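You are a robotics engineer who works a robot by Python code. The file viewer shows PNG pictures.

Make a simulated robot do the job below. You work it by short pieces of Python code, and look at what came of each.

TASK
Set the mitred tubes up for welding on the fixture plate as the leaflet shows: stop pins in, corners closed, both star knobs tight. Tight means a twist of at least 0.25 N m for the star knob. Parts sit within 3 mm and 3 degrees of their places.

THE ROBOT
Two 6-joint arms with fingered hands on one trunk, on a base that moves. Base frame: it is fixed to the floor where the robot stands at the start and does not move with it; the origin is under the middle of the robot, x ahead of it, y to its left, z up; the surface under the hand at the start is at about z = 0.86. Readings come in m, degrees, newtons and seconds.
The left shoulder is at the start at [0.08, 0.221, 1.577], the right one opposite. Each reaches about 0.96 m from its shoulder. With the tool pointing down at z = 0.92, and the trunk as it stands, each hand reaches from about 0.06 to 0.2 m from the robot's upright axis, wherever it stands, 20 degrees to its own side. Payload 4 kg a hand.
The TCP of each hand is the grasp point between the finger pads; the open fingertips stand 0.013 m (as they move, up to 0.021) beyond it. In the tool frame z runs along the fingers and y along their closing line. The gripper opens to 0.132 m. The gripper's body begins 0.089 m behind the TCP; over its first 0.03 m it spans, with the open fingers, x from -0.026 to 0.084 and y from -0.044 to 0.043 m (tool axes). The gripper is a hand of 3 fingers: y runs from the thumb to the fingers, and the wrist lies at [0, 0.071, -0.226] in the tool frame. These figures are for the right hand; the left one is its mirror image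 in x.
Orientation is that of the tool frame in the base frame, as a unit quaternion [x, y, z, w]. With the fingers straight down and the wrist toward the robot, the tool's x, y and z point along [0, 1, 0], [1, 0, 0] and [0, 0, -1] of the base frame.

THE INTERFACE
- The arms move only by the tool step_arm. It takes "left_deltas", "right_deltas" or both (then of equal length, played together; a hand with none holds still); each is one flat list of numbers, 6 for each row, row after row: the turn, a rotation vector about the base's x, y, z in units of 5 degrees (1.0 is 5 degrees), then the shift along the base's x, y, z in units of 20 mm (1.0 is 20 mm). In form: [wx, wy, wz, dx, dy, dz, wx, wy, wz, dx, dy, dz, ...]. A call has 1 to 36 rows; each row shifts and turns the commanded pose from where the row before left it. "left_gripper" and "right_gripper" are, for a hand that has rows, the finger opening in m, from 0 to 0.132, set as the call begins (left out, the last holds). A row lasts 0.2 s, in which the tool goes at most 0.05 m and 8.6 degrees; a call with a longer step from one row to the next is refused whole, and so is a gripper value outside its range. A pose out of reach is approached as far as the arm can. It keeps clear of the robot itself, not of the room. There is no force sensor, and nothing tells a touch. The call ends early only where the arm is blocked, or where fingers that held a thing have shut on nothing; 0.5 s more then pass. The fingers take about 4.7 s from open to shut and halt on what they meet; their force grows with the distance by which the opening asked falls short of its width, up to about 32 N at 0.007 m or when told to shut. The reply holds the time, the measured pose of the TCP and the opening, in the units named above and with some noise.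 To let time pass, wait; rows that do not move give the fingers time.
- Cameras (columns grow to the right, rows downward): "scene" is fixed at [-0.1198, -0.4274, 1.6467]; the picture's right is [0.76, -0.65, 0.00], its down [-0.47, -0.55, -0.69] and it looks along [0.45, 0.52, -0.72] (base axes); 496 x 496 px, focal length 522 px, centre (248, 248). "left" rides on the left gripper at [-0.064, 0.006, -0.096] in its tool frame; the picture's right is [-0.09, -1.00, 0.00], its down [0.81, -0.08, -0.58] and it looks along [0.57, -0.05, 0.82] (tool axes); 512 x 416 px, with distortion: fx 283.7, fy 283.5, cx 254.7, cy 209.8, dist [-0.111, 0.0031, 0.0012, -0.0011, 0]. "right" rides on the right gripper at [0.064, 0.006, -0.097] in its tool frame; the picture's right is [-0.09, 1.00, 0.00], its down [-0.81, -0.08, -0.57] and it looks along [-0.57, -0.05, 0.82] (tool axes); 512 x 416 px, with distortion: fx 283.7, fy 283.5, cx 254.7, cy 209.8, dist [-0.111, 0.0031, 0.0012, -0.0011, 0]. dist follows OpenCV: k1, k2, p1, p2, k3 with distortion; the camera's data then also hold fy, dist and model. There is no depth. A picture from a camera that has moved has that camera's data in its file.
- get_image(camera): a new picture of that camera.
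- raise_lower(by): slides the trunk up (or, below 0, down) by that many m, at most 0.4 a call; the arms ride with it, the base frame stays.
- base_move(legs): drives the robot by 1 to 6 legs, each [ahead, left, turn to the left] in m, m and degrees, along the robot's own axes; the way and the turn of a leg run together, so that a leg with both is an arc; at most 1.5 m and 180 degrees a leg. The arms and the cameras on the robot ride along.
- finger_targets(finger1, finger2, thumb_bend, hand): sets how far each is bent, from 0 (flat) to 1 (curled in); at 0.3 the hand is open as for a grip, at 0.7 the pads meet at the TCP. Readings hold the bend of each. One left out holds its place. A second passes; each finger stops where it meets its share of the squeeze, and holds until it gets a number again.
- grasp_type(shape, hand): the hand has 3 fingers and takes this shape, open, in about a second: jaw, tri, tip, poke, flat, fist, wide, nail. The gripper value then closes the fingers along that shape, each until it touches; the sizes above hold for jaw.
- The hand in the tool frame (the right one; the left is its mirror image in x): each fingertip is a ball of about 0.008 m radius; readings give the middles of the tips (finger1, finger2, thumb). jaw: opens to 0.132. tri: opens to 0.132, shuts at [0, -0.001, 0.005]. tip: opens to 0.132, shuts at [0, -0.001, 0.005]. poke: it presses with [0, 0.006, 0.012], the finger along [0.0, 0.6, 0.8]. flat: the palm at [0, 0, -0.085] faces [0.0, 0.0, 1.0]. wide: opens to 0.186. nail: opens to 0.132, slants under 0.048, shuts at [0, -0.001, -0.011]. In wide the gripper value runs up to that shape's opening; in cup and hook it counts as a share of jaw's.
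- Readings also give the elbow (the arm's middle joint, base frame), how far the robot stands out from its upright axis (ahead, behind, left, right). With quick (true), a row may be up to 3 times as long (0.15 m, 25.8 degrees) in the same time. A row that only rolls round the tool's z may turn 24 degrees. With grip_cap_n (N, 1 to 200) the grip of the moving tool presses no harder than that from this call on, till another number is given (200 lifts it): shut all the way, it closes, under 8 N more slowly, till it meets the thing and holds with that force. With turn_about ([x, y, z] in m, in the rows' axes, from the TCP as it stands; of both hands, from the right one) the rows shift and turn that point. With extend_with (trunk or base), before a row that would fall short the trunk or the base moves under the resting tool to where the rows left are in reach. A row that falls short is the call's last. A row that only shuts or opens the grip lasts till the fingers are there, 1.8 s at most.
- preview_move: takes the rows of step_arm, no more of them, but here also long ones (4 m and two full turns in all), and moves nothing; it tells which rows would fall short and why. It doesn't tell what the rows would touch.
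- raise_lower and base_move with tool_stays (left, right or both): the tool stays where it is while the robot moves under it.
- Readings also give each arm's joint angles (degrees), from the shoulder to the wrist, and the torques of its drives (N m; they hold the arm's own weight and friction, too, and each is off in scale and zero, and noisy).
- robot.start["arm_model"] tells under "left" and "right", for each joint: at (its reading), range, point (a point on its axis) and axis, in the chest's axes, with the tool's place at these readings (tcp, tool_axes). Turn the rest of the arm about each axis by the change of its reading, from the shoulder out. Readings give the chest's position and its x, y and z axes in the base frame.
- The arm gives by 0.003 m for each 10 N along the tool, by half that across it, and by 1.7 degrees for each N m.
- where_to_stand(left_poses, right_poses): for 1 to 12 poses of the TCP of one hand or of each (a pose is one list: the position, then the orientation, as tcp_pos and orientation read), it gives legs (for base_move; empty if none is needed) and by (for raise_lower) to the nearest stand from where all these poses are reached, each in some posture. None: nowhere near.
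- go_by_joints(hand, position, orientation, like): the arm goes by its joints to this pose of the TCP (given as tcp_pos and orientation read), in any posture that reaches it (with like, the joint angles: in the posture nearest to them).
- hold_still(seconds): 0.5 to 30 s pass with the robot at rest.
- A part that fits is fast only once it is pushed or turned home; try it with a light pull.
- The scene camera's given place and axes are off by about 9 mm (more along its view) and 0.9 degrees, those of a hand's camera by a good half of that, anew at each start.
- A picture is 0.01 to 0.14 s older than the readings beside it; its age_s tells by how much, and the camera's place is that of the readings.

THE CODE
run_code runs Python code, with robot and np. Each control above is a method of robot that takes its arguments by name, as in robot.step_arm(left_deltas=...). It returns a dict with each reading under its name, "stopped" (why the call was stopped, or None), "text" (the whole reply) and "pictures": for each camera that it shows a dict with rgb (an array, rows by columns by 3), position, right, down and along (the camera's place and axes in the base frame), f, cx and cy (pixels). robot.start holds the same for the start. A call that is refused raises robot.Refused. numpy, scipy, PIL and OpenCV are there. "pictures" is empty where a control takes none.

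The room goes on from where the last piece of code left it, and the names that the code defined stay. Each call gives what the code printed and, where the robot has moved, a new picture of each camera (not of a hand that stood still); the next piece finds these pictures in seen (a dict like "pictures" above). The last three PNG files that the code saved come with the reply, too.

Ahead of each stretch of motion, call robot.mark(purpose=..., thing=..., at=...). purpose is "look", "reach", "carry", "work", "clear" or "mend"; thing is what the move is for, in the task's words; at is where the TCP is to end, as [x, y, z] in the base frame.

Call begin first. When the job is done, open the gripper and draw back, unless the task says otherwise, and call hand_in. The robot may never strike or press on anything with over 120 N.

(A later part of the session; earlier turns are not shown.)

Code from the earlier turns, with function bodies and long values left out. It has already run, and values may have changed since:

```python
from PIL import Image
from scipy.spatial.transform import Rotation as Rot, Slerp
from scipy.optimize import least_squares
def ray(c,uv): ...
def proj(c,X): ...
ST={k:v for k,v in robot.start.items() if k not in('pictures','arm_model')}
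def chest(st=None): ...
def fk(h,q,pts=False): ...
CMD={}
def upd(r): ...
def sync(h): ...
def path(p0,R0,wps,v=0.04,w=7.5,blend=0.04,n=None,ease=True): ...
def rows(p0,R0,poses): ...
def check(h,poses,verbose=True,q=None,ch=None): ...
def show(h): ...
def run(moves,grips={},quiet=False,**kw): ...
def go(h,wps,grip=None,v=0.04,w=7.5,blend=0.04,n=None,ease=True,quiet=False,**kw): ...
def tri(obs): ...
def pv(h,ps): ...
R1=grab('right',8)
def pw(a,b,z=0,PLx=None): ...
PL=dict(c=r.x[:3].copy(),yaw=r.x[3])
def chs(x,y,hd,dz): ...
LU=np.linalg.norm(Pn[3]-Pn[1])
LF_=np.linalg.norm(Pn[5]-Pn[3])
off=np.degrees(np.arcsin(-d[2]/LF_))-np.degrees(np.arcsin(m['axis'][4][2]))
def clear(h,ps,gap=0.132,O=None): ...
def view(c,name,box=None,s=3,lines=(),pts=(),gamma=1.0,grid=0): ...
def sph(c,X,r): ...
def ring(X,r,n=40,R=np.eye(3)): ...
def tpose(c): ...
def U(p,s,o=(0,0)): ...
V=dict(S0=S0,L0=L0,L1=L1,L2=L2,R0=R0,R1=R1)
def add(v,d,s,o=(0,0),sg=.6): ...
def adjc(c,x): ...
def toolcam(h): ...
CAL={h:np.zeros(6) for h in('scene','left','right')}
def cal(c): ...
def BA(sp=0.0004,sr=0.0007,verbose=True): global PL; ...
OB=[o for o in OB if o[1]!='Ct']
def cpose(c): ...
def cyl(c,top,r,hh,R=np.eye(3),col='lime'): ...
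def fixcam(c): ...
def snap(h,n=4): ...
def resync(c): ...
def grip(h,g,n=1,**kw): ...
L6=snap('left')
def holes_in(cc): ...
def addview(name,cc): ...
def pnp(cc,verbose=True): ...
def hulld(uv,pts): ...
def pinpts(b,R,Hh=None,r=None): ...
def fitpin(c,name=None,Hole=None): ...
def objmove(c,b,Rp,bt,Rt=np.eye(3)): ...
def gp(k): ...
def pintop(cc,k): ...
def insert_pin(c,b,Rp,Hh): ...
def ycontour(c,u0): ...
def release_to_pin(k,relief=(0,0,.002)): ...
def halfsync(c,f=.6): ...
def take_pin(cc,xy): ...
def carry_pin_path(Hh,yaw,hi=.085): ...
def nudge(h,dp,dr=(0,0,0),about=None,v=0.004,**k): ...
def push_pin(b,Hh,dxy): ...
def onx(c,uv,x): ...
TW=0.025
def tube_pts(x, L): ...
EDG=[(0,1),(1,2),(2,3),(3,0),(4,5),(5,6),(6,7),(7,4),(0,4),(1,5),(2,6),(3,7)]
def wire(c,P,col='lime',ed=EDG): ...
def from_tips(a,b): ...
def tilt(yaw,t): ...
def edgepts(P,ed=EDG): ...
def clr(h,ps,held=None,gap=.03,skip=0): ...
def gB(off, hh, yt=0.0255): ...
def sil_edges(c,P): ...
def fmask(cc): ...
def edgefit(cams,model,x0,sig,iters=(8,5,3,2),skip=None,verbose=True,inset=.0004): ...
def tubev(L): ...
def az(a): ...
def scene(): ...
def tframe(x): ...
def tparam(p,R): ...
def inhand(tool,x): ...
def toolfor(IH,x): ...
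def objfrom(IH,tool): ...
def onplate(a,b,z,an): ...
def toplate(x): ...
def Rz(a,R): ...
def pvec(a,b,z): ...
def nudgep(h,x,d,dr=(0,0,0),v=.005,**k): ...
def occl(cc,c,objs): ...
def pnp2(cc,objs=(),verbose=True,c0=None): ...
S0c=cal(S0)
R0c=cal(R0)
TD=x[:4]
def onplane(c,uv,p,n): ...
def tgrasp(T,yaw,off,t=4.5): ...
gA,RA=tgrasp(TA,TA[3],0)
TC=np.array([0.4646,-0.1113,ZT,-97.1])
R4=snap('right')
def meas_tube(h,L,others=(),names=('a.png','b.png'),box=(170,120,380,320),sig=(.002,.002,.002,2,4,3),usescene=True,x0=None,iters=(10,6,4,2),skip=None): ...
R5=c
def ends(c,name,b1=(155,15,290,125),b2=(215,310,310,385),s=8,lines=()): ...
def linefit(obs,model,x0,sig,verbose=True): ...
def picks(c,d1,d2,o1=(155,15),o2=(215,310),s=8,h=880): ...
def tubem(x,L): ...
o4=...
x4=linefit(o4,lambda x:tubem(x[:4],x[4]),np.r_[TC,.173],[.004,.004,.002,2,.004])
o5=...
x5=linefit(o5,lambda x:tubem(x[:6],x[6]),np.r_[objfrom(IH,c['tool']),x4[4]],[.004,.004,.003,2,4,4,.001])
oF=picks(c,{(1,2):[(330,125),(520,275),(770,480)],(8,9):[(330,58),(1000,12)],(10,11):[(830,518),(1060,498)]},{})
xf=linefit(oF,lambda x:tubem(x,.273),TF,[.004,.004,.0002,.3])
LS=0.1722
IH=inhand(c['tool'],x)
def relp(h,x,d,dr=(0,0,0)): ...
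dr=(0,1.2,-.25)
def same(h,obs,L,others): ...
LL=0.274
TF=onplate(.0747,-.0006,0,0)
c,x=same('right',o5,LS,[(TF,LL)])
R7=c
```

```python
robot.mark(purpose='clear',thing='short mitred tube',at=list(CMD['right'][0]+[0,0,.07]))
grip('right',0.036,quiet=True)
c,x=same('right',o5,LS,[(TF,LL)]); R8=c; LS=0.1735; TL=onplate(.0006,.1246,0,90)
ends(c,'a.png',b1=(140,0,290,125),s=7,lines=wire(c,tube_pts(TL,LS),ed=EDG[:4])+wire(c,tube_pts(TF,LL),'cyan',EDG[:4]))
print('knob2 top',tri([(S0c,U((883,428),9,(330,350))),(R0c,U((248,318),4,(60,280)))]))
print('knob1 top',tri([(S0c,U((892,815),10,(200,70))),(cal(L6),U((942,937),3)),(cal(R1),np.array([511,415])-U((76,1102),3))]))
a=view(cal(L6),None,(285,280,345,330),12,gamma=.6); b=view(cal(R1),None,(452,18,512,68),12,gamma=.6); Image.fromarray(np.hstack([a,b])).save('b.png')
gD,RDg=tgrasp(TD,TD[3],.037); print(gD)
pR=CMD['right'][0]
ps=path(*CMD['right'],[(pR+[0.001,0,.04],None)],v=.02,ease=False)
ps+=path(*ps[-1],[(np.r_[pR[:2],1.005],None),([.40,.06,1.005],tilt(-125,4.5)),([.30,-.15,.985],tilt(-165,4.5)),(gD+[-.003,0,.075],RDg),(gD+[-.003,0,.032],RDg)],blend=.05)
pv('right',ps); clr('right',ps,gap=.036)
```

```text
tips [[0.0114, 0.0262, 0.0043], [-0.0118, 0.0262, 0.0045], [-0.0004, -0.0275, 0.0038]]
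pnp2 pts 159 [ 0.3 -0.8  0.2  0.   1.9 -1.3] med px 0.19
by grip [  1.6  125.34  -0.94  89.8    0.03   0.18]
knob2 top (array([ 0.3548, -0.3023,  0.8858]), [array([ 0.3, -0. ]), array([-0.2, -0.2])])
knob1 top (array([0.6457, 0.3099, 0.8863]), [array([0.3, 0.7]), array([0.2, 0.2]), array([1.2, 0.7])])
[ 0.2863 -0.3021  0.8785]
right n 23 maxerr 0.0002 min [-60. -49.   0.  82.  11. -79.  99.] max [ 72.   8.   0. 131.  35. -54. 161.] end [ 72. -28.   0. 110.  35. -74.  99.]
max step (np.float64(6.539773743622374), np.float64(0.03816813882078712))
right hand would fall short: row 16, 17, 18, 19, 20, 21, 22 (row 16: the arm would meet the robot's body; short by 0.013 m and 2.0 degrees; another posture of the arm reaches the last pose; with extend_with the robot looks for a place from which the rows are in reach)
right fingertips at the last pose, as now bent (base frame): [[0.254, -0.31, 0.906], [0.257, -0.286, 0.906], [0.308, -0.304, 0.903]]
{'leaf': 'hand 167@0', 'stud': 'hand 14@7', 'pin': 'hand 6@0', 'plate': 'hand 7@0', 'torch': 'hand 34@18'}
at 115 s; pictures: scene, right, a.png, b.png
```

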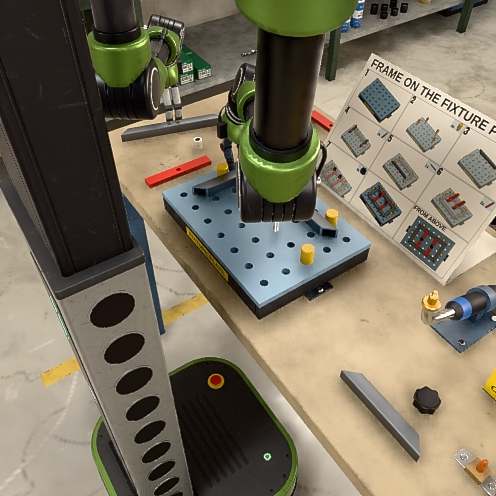

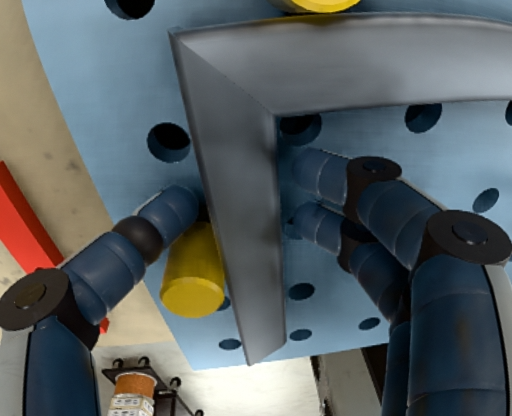

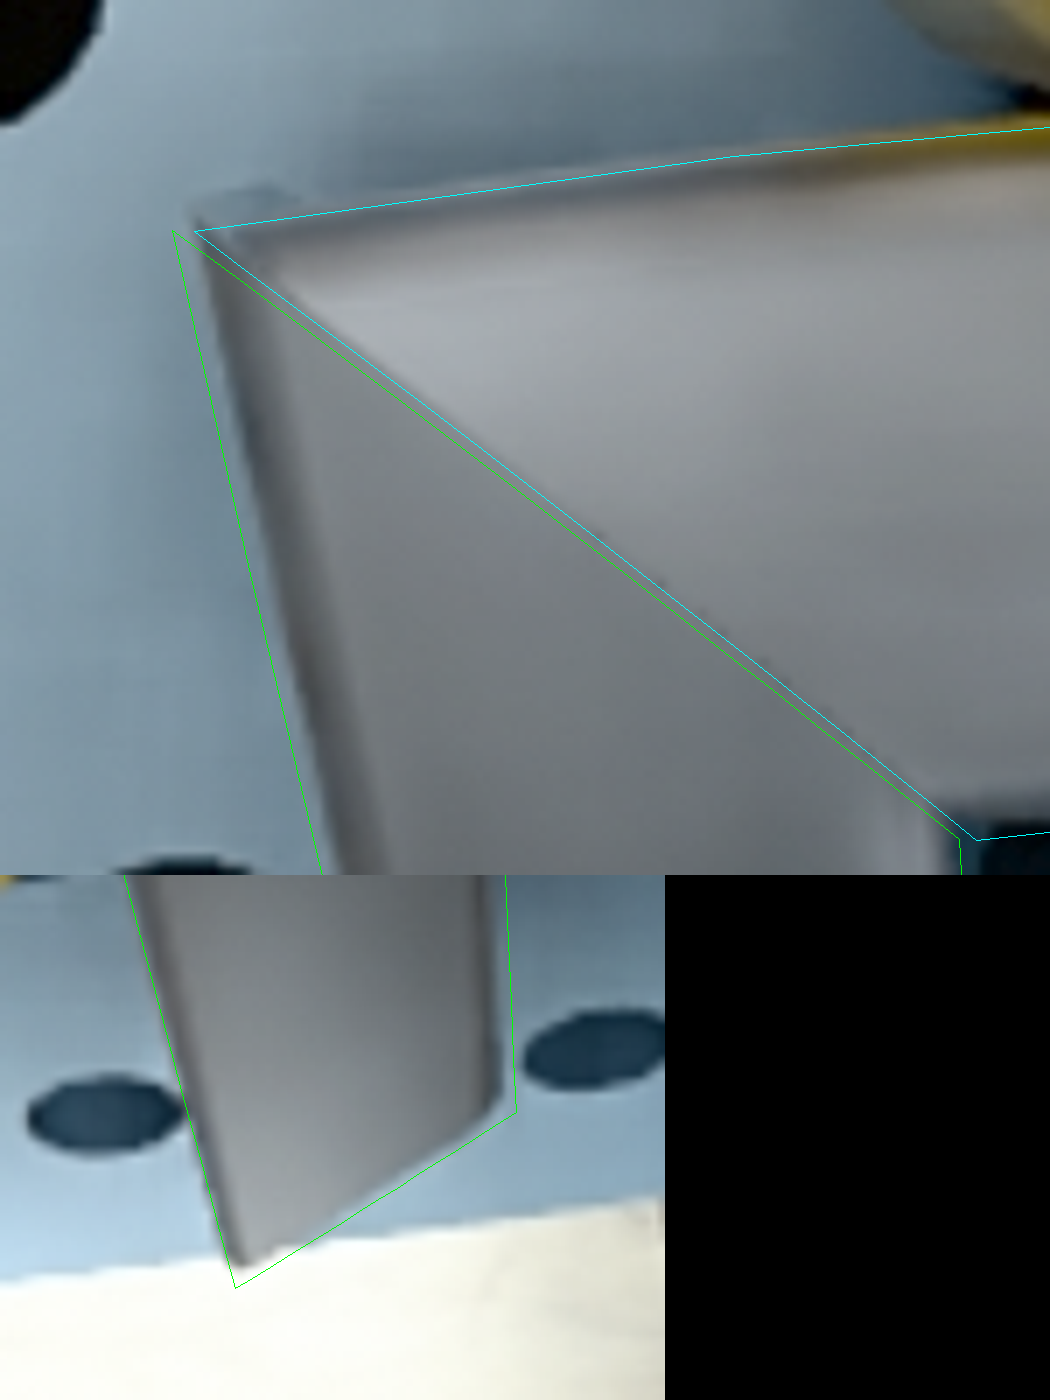

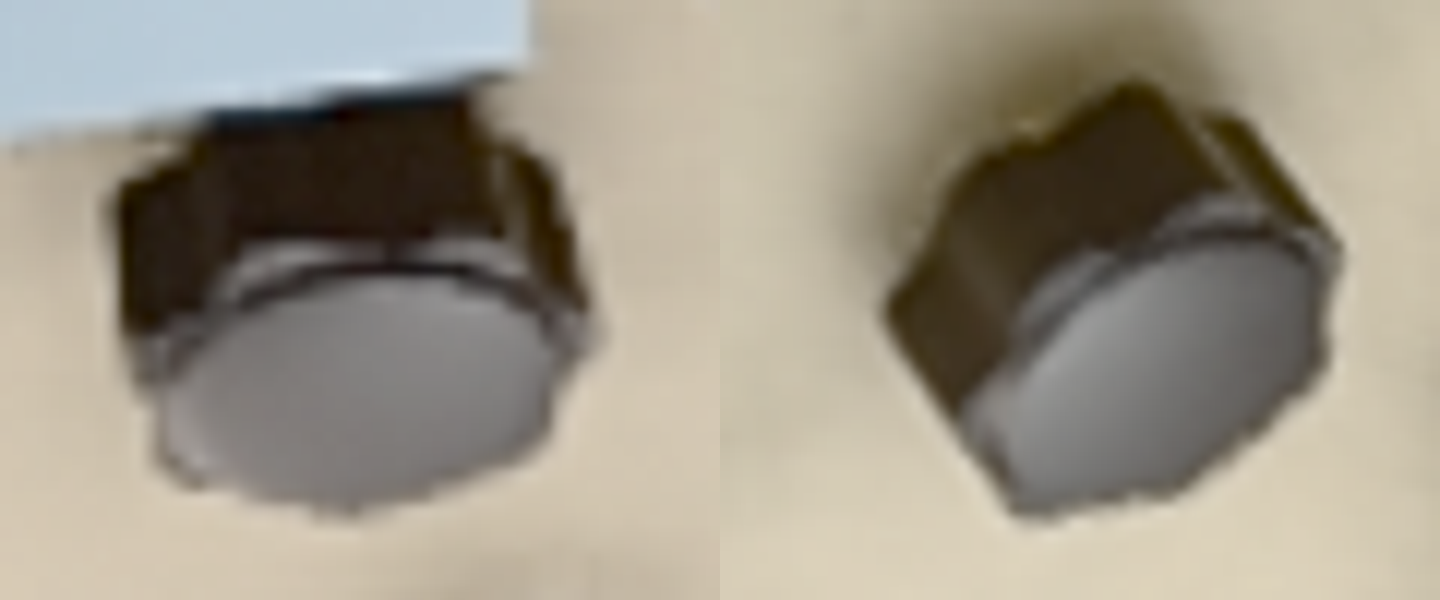

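```python
Q,E=check('right',ps,False)
for i,q in enumerate(Q):
    if i>11: print(i+1,np.round(q[:4]),np.round(fk('right',q,True)[2][3][0],3))
def quick2(h,p,yaw,ch,t=4.5):
    cp,cR=ch; sh=cp+cR@[0.075,0.2182 if h=='left' else -0.2234,0]; w=np.array(p)+tilt_w(yaw,t); d=w-sh; D=np.linalg.norm(d); psi=np.degrees(np.arctan2(d[1],d[0]))
    Dc=min(D,LU+LF_-1e-4); pit=np.arcsin(-d[2]/D); th=pit-np.arccos((LF_**2+Dc**2-LU**2)/(2*LF_*Dc))-np.radians(off)
    ua=pit+np.arccos((LU**2+Dc**2-LF_**2)/(2*LU*Dc)); el=cR.T@(sh+LU*np.cos(ua)*az(psi)-cp)
    phi=(yaw-psi+180)%360-180; e=np.radians(50.3+t)
    j5=np.degrees(np.arccos(np.sin(th)*np.sin(e)-np.cos(th)*np.cos(e)*np.cos(np.radians(phi))))
    ec=np.hypot(max(el[0]+.05,0),max(abs(el[1])-.075,0))-.1
    return D,phi,j5,psi,ec
def tilt_w(yaw,t):
    a=np.radians(t); return az(yaw)*(.071*np.cos(a)-.226*np.sin(a))+[0,0,.226*np.cos(a)+.071*np.sin(a)]
pen=lambda v:max(0,v[0]-0.708)*1000+max(0,abs(v[1])-170)+max(0,v[2]-113)+max(0,-v[4])*500
def pair2(h,pk,opts,pl,ch):
    best=None
    for y,y2 in opts:
        a=quick2(h,pk,y,ch); a2=quick2(h,np.array(pk)+[0,0,.04],y,ch); b=quick2(h,pl,y2,ch); b2=quick2(h,np.array(pl)+[0,0,.035],y2,ch)
        pn=sum(map(pen,(a,a2,b,b2))); rot=abs(b[1]+b[3]-a[1]-a[3]); c=pn*20+rot
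        if best is None or c<best[0]: best=(round(c),round(pn),round(a[1]+a[3]),round(b[1]+b[3]))
    return best
def evalst(ch):
    return dict(D=pair2('right',gD,[(-187,-97)],pw(.037,-.124,.018),ch),Dm=(round(20*pen(quick2('right',[.31,-.2,.98],-165,ch))),),A=pair2('left',gA,[(-113,-187)],pw(-.074,0,.018),ch),
      s1=min(pair2('left',[.41,.449,.875],[(-97,-97),(83,83)],pw(0,b,.04),ch) for b in (-.05,)),s2=pair2('left',[.822,.333,.875],[(173,83),(173,-97)],pw(0,.05,.04),ch),k2=(round(20*min(pen(quick2('right',[.355,-.302,.88],y,ch)) for y in(-160,-187))),))
R_=[]
for x_ in np.arange(0.03,.17,.02):
  for y_ in np.arange(0,.36,.025):
    for hd in (-45,-35,-25,-15,-7,0):
      for dz in (0,-.04,-.08):
        o=evalst(chs(x_,y_,hd,dz)); R_.append((sum(v[0] for v in o.values())+abs(dz)*200,round(x_,3),round(y_,3),hd,dz,o))
R_.sort(key=lambda t:t[0])
for t in R_[:14]: print([float(v) for v in t[:5]],t[5])
print(evalst(chest()))
```

```text
13 [-31. -39.   0. 130.] [-0.103 -0.331 -0.314]
14 [-20. -44.   0. 131.] [-0.143 -0.304 -0.296]
15 [ -3. -48.   0. 131.] [-0.175 -0.238 -0.281]
16 [ 21. -49.   0. 131.] [-0.166 -0.132 -0.275]
17 [ 43. -47.   0. 130.] [-0.106 -0.051 -0.282]
18 [ 57. -43.   0. 128.] [-0.048 -0.03  -0.299]
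19 [ 65. -38.   0. 124.] [-0.01  -0.039 -0.317]
20 [ 69. -34.   0. 121.] [ 0.014 -0.059 -0.333]
21 [ 72. -30.   0. 117.] [ 0.028 -0.077 -0.344]
22 [ 72. -28.   0. 112.] [ 0.033 -0.087 -0.349]
23 [ 72. -28.   0. 110.] [ 0.033 -0.089 -0.35 ]
[299.0, 0.09, 0.15, -25.0, 0.0] {'D': (90, 0, -187, -97), 'Dm': (0,), 'A': (74, 0, -113, -187), 's1': (20, 1, 83, 83), 's2': (115, 1, 173, 83), 'k2': (0,)}
[310.0, 0.11, 0.15, -25.0, 0.0] {'D': (90, 0, -187, -97), 'Dm': (0,), 'A': (74, 0, -113, -187), 's1': (35, 2, 83, 83), 's2': (111, 1, 173, 83), 'k2': (0,)}
[320.0, 0.13, 0.15, -25.0, 0.0] {'D': (90, 0, -187, -97), 'Dm': (0,), 'A': (74, 0, -113, -187), 's1': (49, 2, 83, 83), 's2': (107, 1, 173, 83), 'k2': (0,)}
[333.0, 0.17, 0.1, 0.0, 0.0] {'D': (90, 0, -187, -97), 'Dm': (5,), 'A': (74, 0, -113, -187), 's1': (20, 1, 83, 83), 's2': (125, 2, 173, 83), 'k2': (19,)}
[366.0, 0.07, 0.2, -35.0, 0.0] {'D': (90, 0, -187, -97), 'Dm': (0,), 'A': (74, 0, -113, -187), 's1': (0, 0, 83, 83), 's2': (202, 6, 173, 83), 'k2': (0,)}
[370.0, 0.05, 0.2, -35.0, 0.0] {'D': (90, 0, -187, -97), 'Dm': (0,), 'A': (74, 0, -113, -187), 's1': (0, 0, 83, 83), 's2': (206, 6, 173, 83), 'k2': (0,)}
[370.0, 0.09, 0.2, -35.0, 0.0] {'D': (90, 0, -187, -97), 'Dm': (0,), 'A': (74, 0, -113, -187), 's1': (4, 0, 83, 83), 's2': (202, 6, 173, 83), 'k2': (0,)}
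[379.0, 0.09, 0.125, -25.0, 0.0] {'D': (90, 0, -187, -97), 'Dm': (0,), 'A': (74, 0, -113, -187), 's1': (58, 3, 83, 83), 's2': (157, 3, 173, 83), 'k2': (0,)}
[383.0, 0.11, 0.2, -35.0, 0.0] {'D': (90, 0, -187, -97), 'Dm': (0,), 'A': (74, 0, -113, -187), 's1': (18, 1, 83, 83), 's2': (201, 6, 173, 83), 'k2': (0,)}
[394.0, 0.07, 0.15, -25.0, 0.0] {'D': (90, 0, -187, -97), 'Dm': (0,), 'A': (74, 0, -113, -187), 's1': (5, 0, 83, 83), 's2': (225, 7, 173, 83), 'k2': (0,)}
[397.0, 0.13, 0.2, -35.0, 0.0] {'D': (90, 0, -187, -97), 'Dm': (0,), 'A': (74, 0, -113, -187), 's1': (32, 2, 83, 83), 's2': (201, 6, 173, 83), 'k2': (0,)}
[402.0, 0.15, 0.15, -25.0, 0.0] {'D': (107, 1, -187, -97), 'Dm': (57,), 'A': (74, 0, -113, -187), 's1': (62, 3, 83, 83), 's2': (102, 1, 173, 83), 'k2': (0,)}
[404.0, 0.05, 0.15, -25.0, -0.04] {'D': (90, 0, -187, -97), 'Dm': (0,), 'A': (74, 0, -113, -187), 's1': (110, 5, 83, 83), 's2': (122, 2, 173, 83), 'k2': (0,)}
[410.0, 0.15, 0.2, -35.0, 0.0] {'D': (90, 0, -187, -97), 'Dm': (0,), 'A': (74, 0, -113, -187), 's1': (45, 2, 83, 83), 's2': (201, 6, 173, 83), 'k2': (0,)}
{'D': (427, 17, -187, -97), 'Dm': (1000,), 'A': (74, 0, -113, -187), 's1': (191, 10, 83, 83), 's2': (174, 4, 173, 83), 'k2': (0,)}
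at 115 s; pictures: none, as the robot has not moved
```

```python
go('right',[(pR+[0.001,0,.04],None),(np.r_[pR[:2],1.01]+[0,-.002,0],tilt(-101,4.5))],v=.025)
R9=snap('right')
robot.mark(purpose='reach',thing='short mitred tube',at=list(gD))
r_=upd(robot.base_move(legs=[[-0.0598,0.0062,-16.8]],tool_stays='left')); print(r_['stopped'],ST['robot x, y, heading']); show('left'); sync('right'); show('right')
R10=snap('right'); L28=snap('left')
objs=[tube_pts(TF,LL),tube_pts(TL,LS)]
c9=pnp2(R9,objs); c10=pnp2(R10,objs)
view(c9,'a.png',(150,0,512,300),4.2); view(c10,'b.png',None,3,wire(c10,objs[0],ed=EDG[:4])+wire(c10,objs[1],ed=EDG[:4]))
```

```text
right t 116.8 p [0.4635 0.2843 1.0058] yaw -100.8 z [-0.0173 -0.0766 -0.9969] dp(mm) [-2.9  1.8 -4.2] dR [0.  0.1 0.2] gap 0.0345 bend [0.59, 0.59, 0.59] 
   q [-61.2, 6.0, 0.0, 95.3, 15.9, -69.5, 152.5] tq [0.11, 10.62, -0.54, 8.85, 0.09, 0.16, 0.03] stopped None
None [0.0943, 0.1446, -25.1]
left t 120.0 p [0.5069 0.606  0.9101] yaw -113.2 z [-0.0372 -0.0719 -0.9967] dp(mm) [0.7 1.  1.6] dR [0.  0.4 0. ] gap 0.0368 bend [0.59, 0.59, 0.59] 
   q [72.4, -7.3, 0.0, 93.7, -13.9, -53.5, -155.8] tq [0.14, 6.8, 0.16, 6.01, -0.36, 0.31, -0.08] stopped None
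right t 120.0 p [0.4409 0.2097 1.0071] yaw -117.4 z [-0.0394 -0.0685 -0.9969] dp(mm) [0. 0. 0.] dR [0. 0. 0.] gap 0.0345 bend [0.59, 0.59, 0.59] 
   q [-61.1, 5.9, 0.0, 95.5, 16.0, -69.6, 152.4] tq [-0.01, 11.02, -0.04, 8.07, 0.06, 0.25, 0.08] stopped None
pnp2 pts 320 [-0.1 -1.1  0.7  0.6  1.5 -0.4] med px 0.16
pnp2 pts 383 [-0.8 -1.3 -0.2  0.5  0.8 -1.9] med px 0.16
at 120 s; pictures: scene, right, a.png, b.png
```

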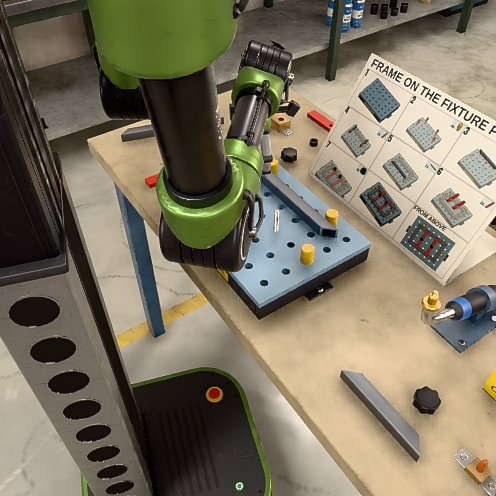

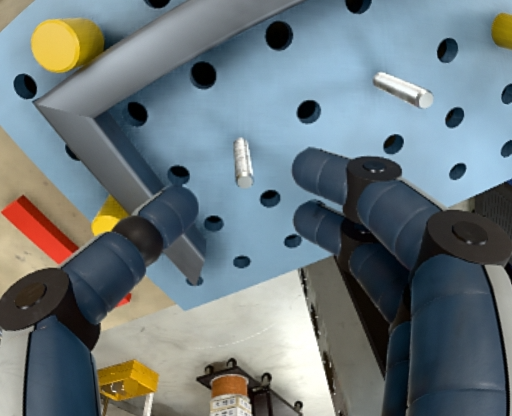

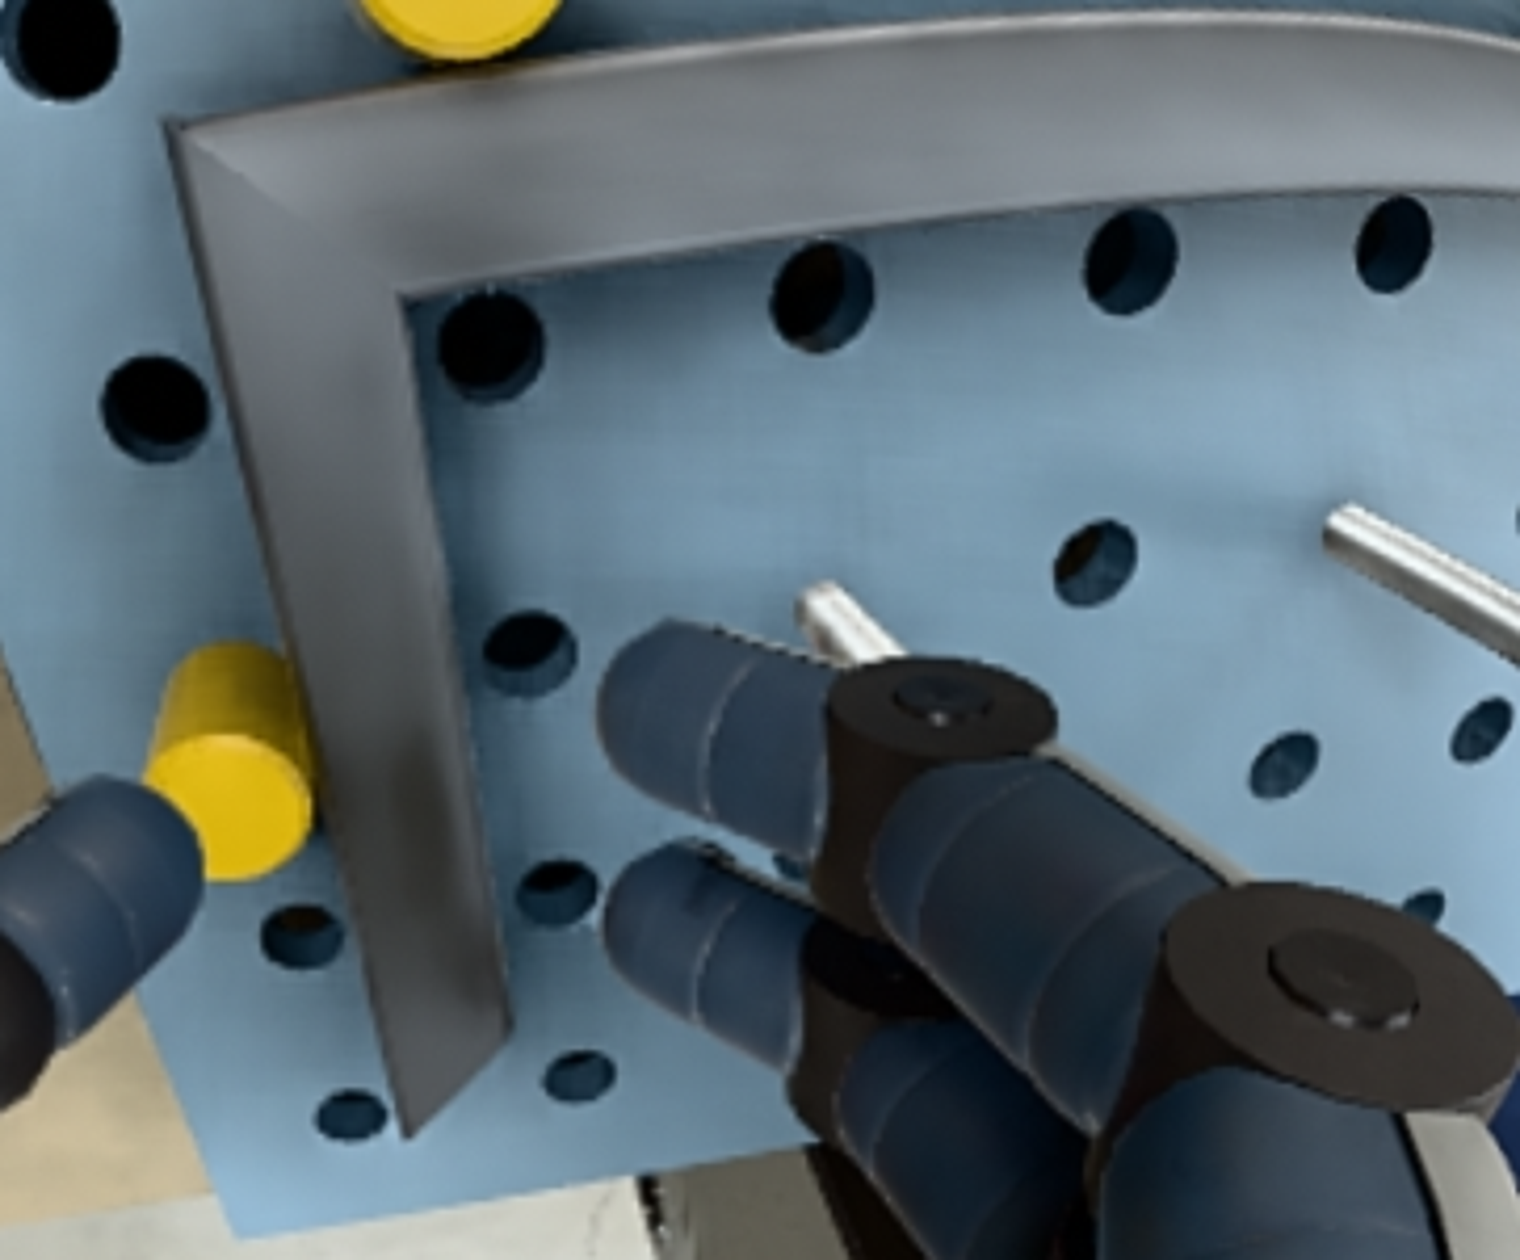

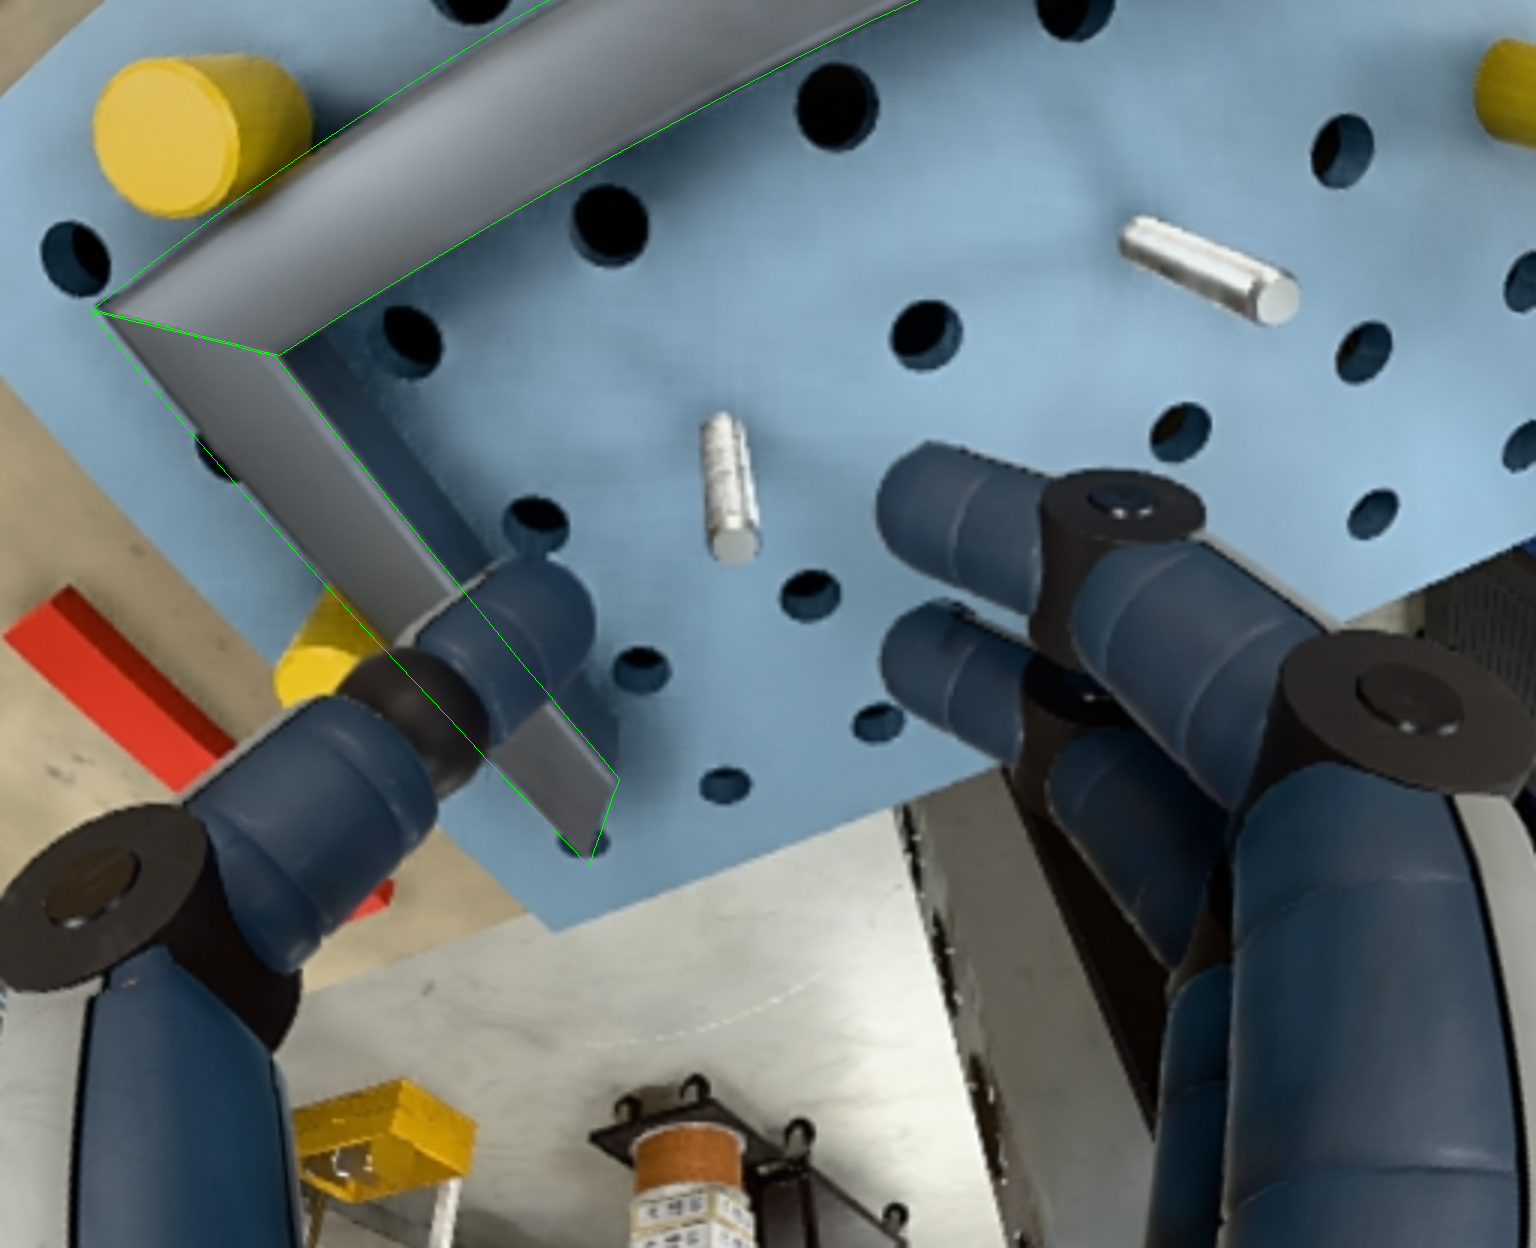

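```python
for n,cc in dict(R5=R5['cc'],R7=R7['cc'],R9=R9,R10=R10).items():
    V[n]=cc
    for ij,r in holes_in(cc).items(): OB.append((n,ij,r[0],.25))
oldp={k:toplate(v) for k,v in dict(TF=TF,TL=TL).items()}
BA(sp=0.0006,sr=0.001,verbose=False); print(PL,CAL)
ZP=PL['c'][2]; H1,H2,H3,H4=pw(0,.15),pw(0,-.15),pw(.1,-.1),pw(.1,.1)
fromp=lambda o:onplate(o[0]/1e3,o[1]/1e3,0,o[3]); TF=fromp(oldp['TF']); TL=fromp(oldp['TL'])
objs=[tube_pts(TF,LL),tube_pts(TL,LS)]; c9=pnp2(R9,objs); c10=pnp2(R10,objs)
o=picks(c9,{(0,3):[(215,158),(300,220),(398,295)],(1,2):[(430,1119),(495,1052)],(8,9):[(168,140),(272,600),(395,1100)],(10,11):[(405,330),(508,1000)]},{},o1=(150,0),s=4.2)
x=linefit(o,lambda x:tubem(x[:4],x[4]),np.r_[TL,LS],[.003,.003,.0001,1,.003]); print(toplate(x[:4]),x[4])
for b,u in ((.05,(736,546)),(-.05,(1279,302))):
    s=least_squares(lambda z:proj(c10,pw(0,b,z[0]))-U(u,3),[.055]); print('stud',s.x,s.fun)
view(c10,'a.png',(220,60,450,200),6,[proj(c10,ring(pw(0,b,z),.005)) for b in (.05,-.05) for z in (0,.052)],gamma=2)
resync(R10)
ps=path(*CMD['right'],[([.40,.04,1.0],tilt(-135,4.5)),([.30,-.15,.98],tilt(-168,4.5)),(gD+[-.003,0,.075],RDg),(gD+[-.003,0,.032],RDg)],blend=.05)
pv('right',ps); clr('right',ps,gap=.036)
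```

```text
{'c': array([0.4216, 0.1654, 0.9106]), 'yaw': np.float64(-7.045215792901946)} {'scene': array([-0.0113, -0.0042,  0.0049, -0.0018,  0.0051,  0.0035]), 'left': array([ 0.0014,  0.0023,  0.0106, -0.0009,  0.0034, -0.0073]), 'right': array([ 0.0026, -0.0022,  0.0111, -0.0038,  0.0069, -0.0022])}
pnp2 pts 321 [-0.  -0.4  0.9  0.3  0.7  0.7] med px 0.16
pnp2 pts 390 [-0.5 -0.6 -0.1 -0.   0.1 -0.9] med px 0.17
linefit [ 0.4381  0.2892  0.9105 82.5494  0.1727] sd [0.0003 0.0002 0.0001 0.138  0.0006] res [-0.1 -0.1  0.3  0.1 -0.1 -0.9 -0.3 -0.9 -1.2 -0.8]
[  1.25 124.85  -0.02  89.59] 0.17270345553901542
stud [0.0522] [-0.4494  0.0497]
stud [0.0524] [ 0.0223 -0.0478]
right n 17 maxerr 0.0 min [-59. -29.   0.  97.  16. -70. 125.] max [ 29.   4.   0. 122.  28. -62. 153.] end [ 29. -17.   0. 102.  28. -62. 125.]
max step (np.float64(5.851353127586007), np.float64(0.03823568235489796))
every row is in reach
right fingertips at the last pose, as now bent (base frame): [[0.255, -0.312, 0.908], [0.258, -0.288, 0.908], [0.309, -0.306, 0.904]]
{'leaf': 'hand 217@0', 'stud': 'hand 13@1', 'pin': 'hand 30@5', 'plate': 'hand 59@5', 'torch': 'hand 33@12'}
at 120 s; pictures: scene, a.png
```

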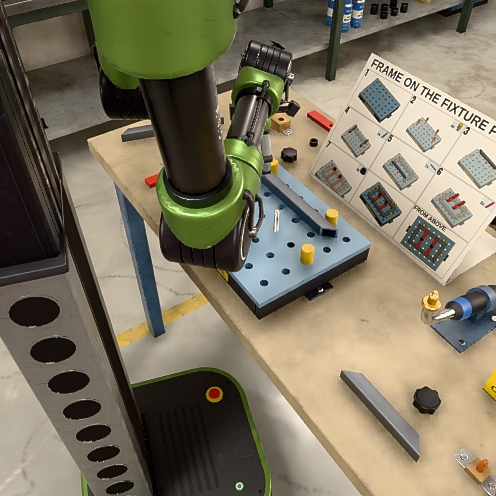

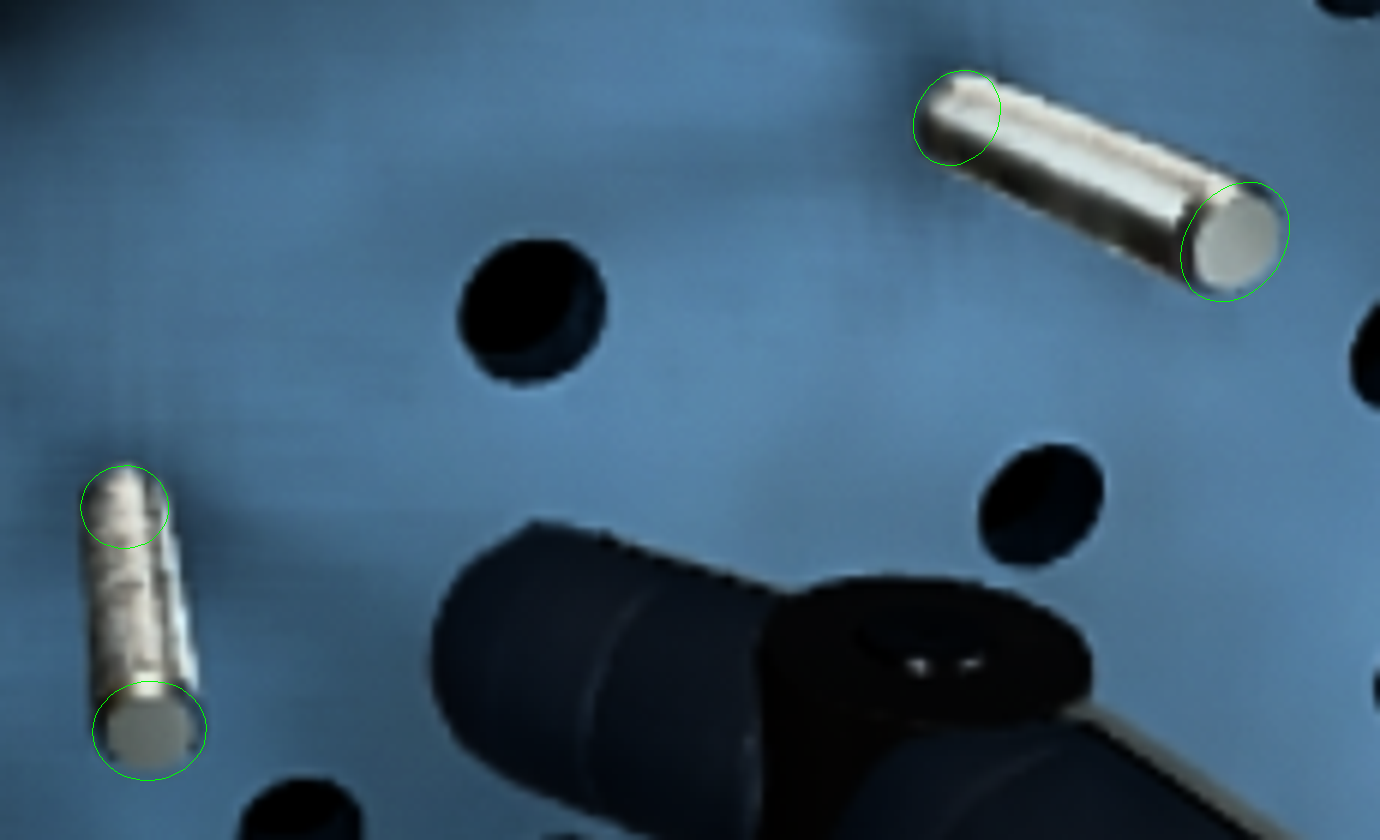

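```python
LS=0.1727; LL=0.2727; TL=x[:4].copy(); TF=onplate(.0747,-.0006,0,0)
robot.mark(purpose='reach',thing='short mitred tube',at=list(gD))
run({'right':ps})
R11=snap('right'); c=cal(R11); K2=np.array([0.3548,-0.3023,0.886]); K1=np.array([0.6457,0.3099,0.886])
view(c,'a.png',None,3,wire(c,tube_pts(TD,LS),ed=EDG[:4])+cyl(c,K2-[0,0,.002],.0225,.018))
```

```text
right t 123.9 p [ 0.2829 -0.303   0.9106] yaw 172.9 z [-0.0771  0.0118 -0.997 ] dp(mm) [-0.4 -0.9  0.1] dR [ 0.1 -0.  -0.2] gap 0.0345 bend [0.59, 0.59, 0.59] 
   q [29.1, -17.6, 0.0, 102.6, 28.8, -62.4, 124.6] tq [0.31, 2.21, -0.19, 8.83, 0.35, 0.19, 0.04] stopped None
at 124 s; pictures: scene, right, a.png
```

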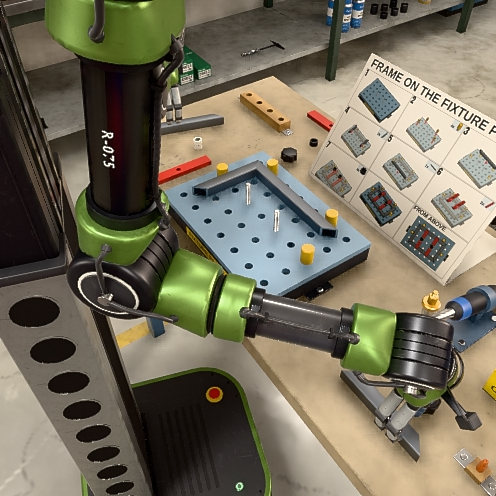

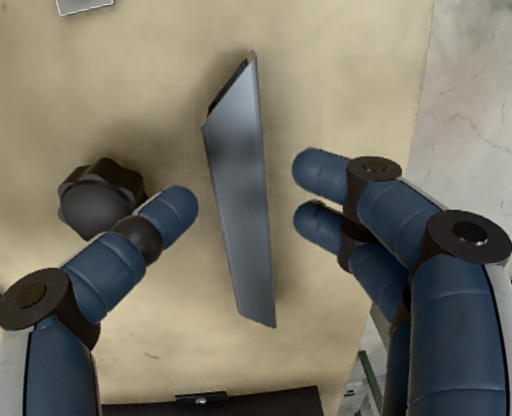

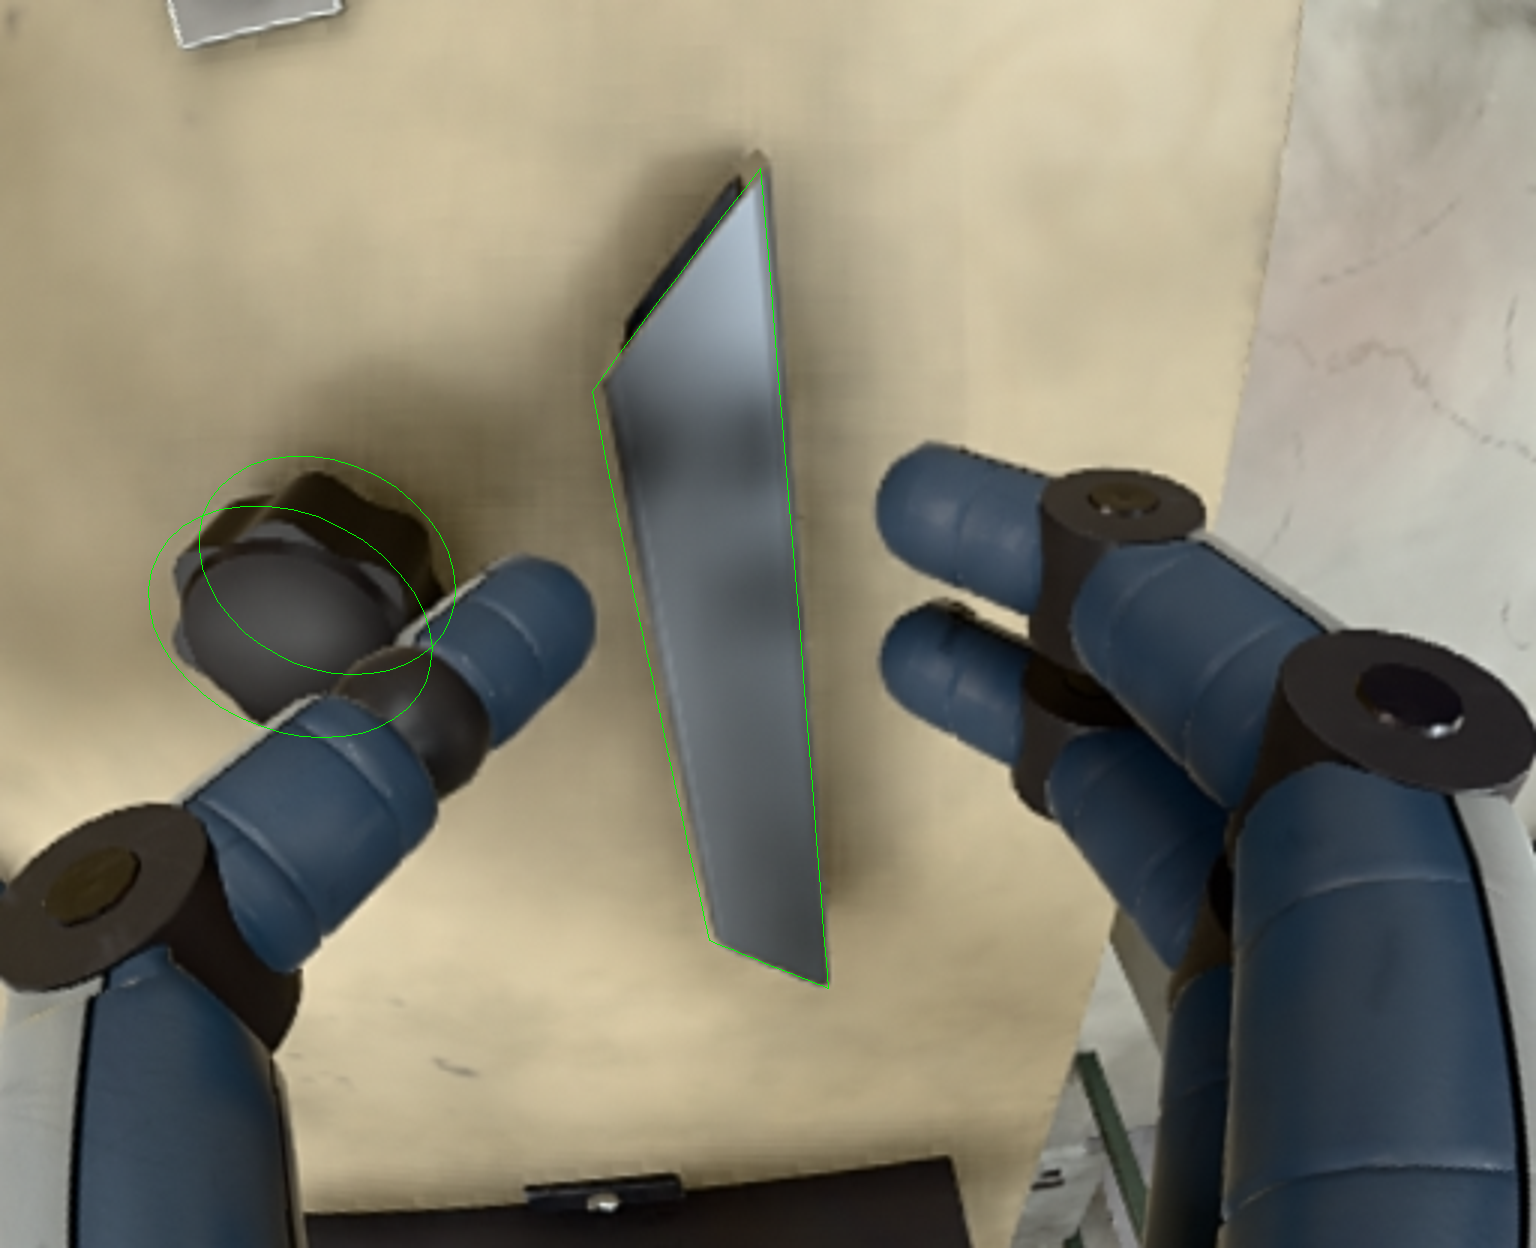

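```python
TD=TD+[-.0012,0,0,0]; gD,RDg=tgrasp(TD,TD[3],.038); halfsync(R11)
go('right',[(gD,RDg)],v=.012); grip('right',0.0,quiet=True); assert .02<ST['right_finger_gap']<.028
R12=snap('right'); IH=inhand(R12['tool'],TD+[0,0,.001,0]); held=(edgepts(tube_pts(TD,LS))-R12['tool'][0])@R12['tool'][1]
pf,RF=toolfor(IH,onplate(-.003,-.121,.045,-90))
ps=path(*CMD['right'],[(gD+[-.002,0,.06],None),([.30,-.17,.985],tilt(-165,4.5)),([.39,-.03,1.005],tilt(-118,4.5)),(np.r_[pf[:2],1.0],RF),(pf,RF)],blend=.04); Q,E=check('right',ps); clr('right',ps,held); assert E.max()<1e-3
t=robot.preview_move(right_deltas=rows(*CMD['right'],ps))['text']; assert t.startswith('every'),t
assert min(clear('right',ps,.03))>.035
robot.mark(purpose='carry',thing='short mitred tube',at=list(toolfor(IH,onplate(0,-.124,0,-90))[0]))
run({'right':ps})
c,x=same('right',None,LS,[(TF,LL),(TL,LS)]); R13=c
ends(c,'a.png',b1=(175,25,310,135),lines=wire(c,tube_pts(x,LS),ed=EDG[:4])+wire(c,tube_pts(TF,LL),'cyan',EDG[:4]))
```

```text
right t 125.5 p [ 0.2844 -0.3052  0.8799] yaw 173.1 z [-0.0771  0.0117 -0.997 ] dp(mm) [-0.6 -2.1  1.4] dR [ 0.1 -0.  -0. ] gap 0.0345 bend [0.59, 0.59, 0.59] 
   q [29.2, -16.3, 0.0, 96.2, 30.2, -58.0, 121.7] tq [-0.46, 2.68, 0.17, 7.4, 0.21, 0.17, 0.03] stopped None
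   tips [[0.0121, 0.0179, 0.0046], [-0.0113, 0.0183, 0.0053], [0.0002, -0.018, 0.0032]]
right n 17 maxerr 0.0 min [-37. -27.   0.  98.  25. -88. 109.] max [ 28.  -2.   0. 122.  34. -60. 132.] end [-37.  -2.   0.  98.  34. -85. 109.]
{'leaf': 'hand 179@16 part 159@16', 'stud': 'hand 42@16 part 53@15', 'pin': 'hand 12@16 part 10@16', 'plate': 'hand 37@16 part 43@16', 'torch': 'hand 32@3 part 75@6'}
right t 130.7 p [0.4425 0.0415 0.9756] yaw -97.1 z [-0.0091 -0.0815 -0.9966] dp(mm) [0.2 0.6 2.5] dR [-0.2 -0.2  0. ] gap 0.0214 bend [0.64, 0.64, 0.64] 
   q [-36.7, -2.5, 0.0, 99.8, 33.3, -85.1, 109.6] tq [0.66, 8.13, -0.66, 8.59, 0.66, -0.03, 0.06] stopped None
pnp2 pts 204 [ 0.7 -0.5 -0.4 -0.7  0.1 -0.5] med px 0.18
by grip [  -2.06 -120.77   46.78  -89.94    0.17   -0.23]
at 131 s; pictures: scene, right, a.png
```

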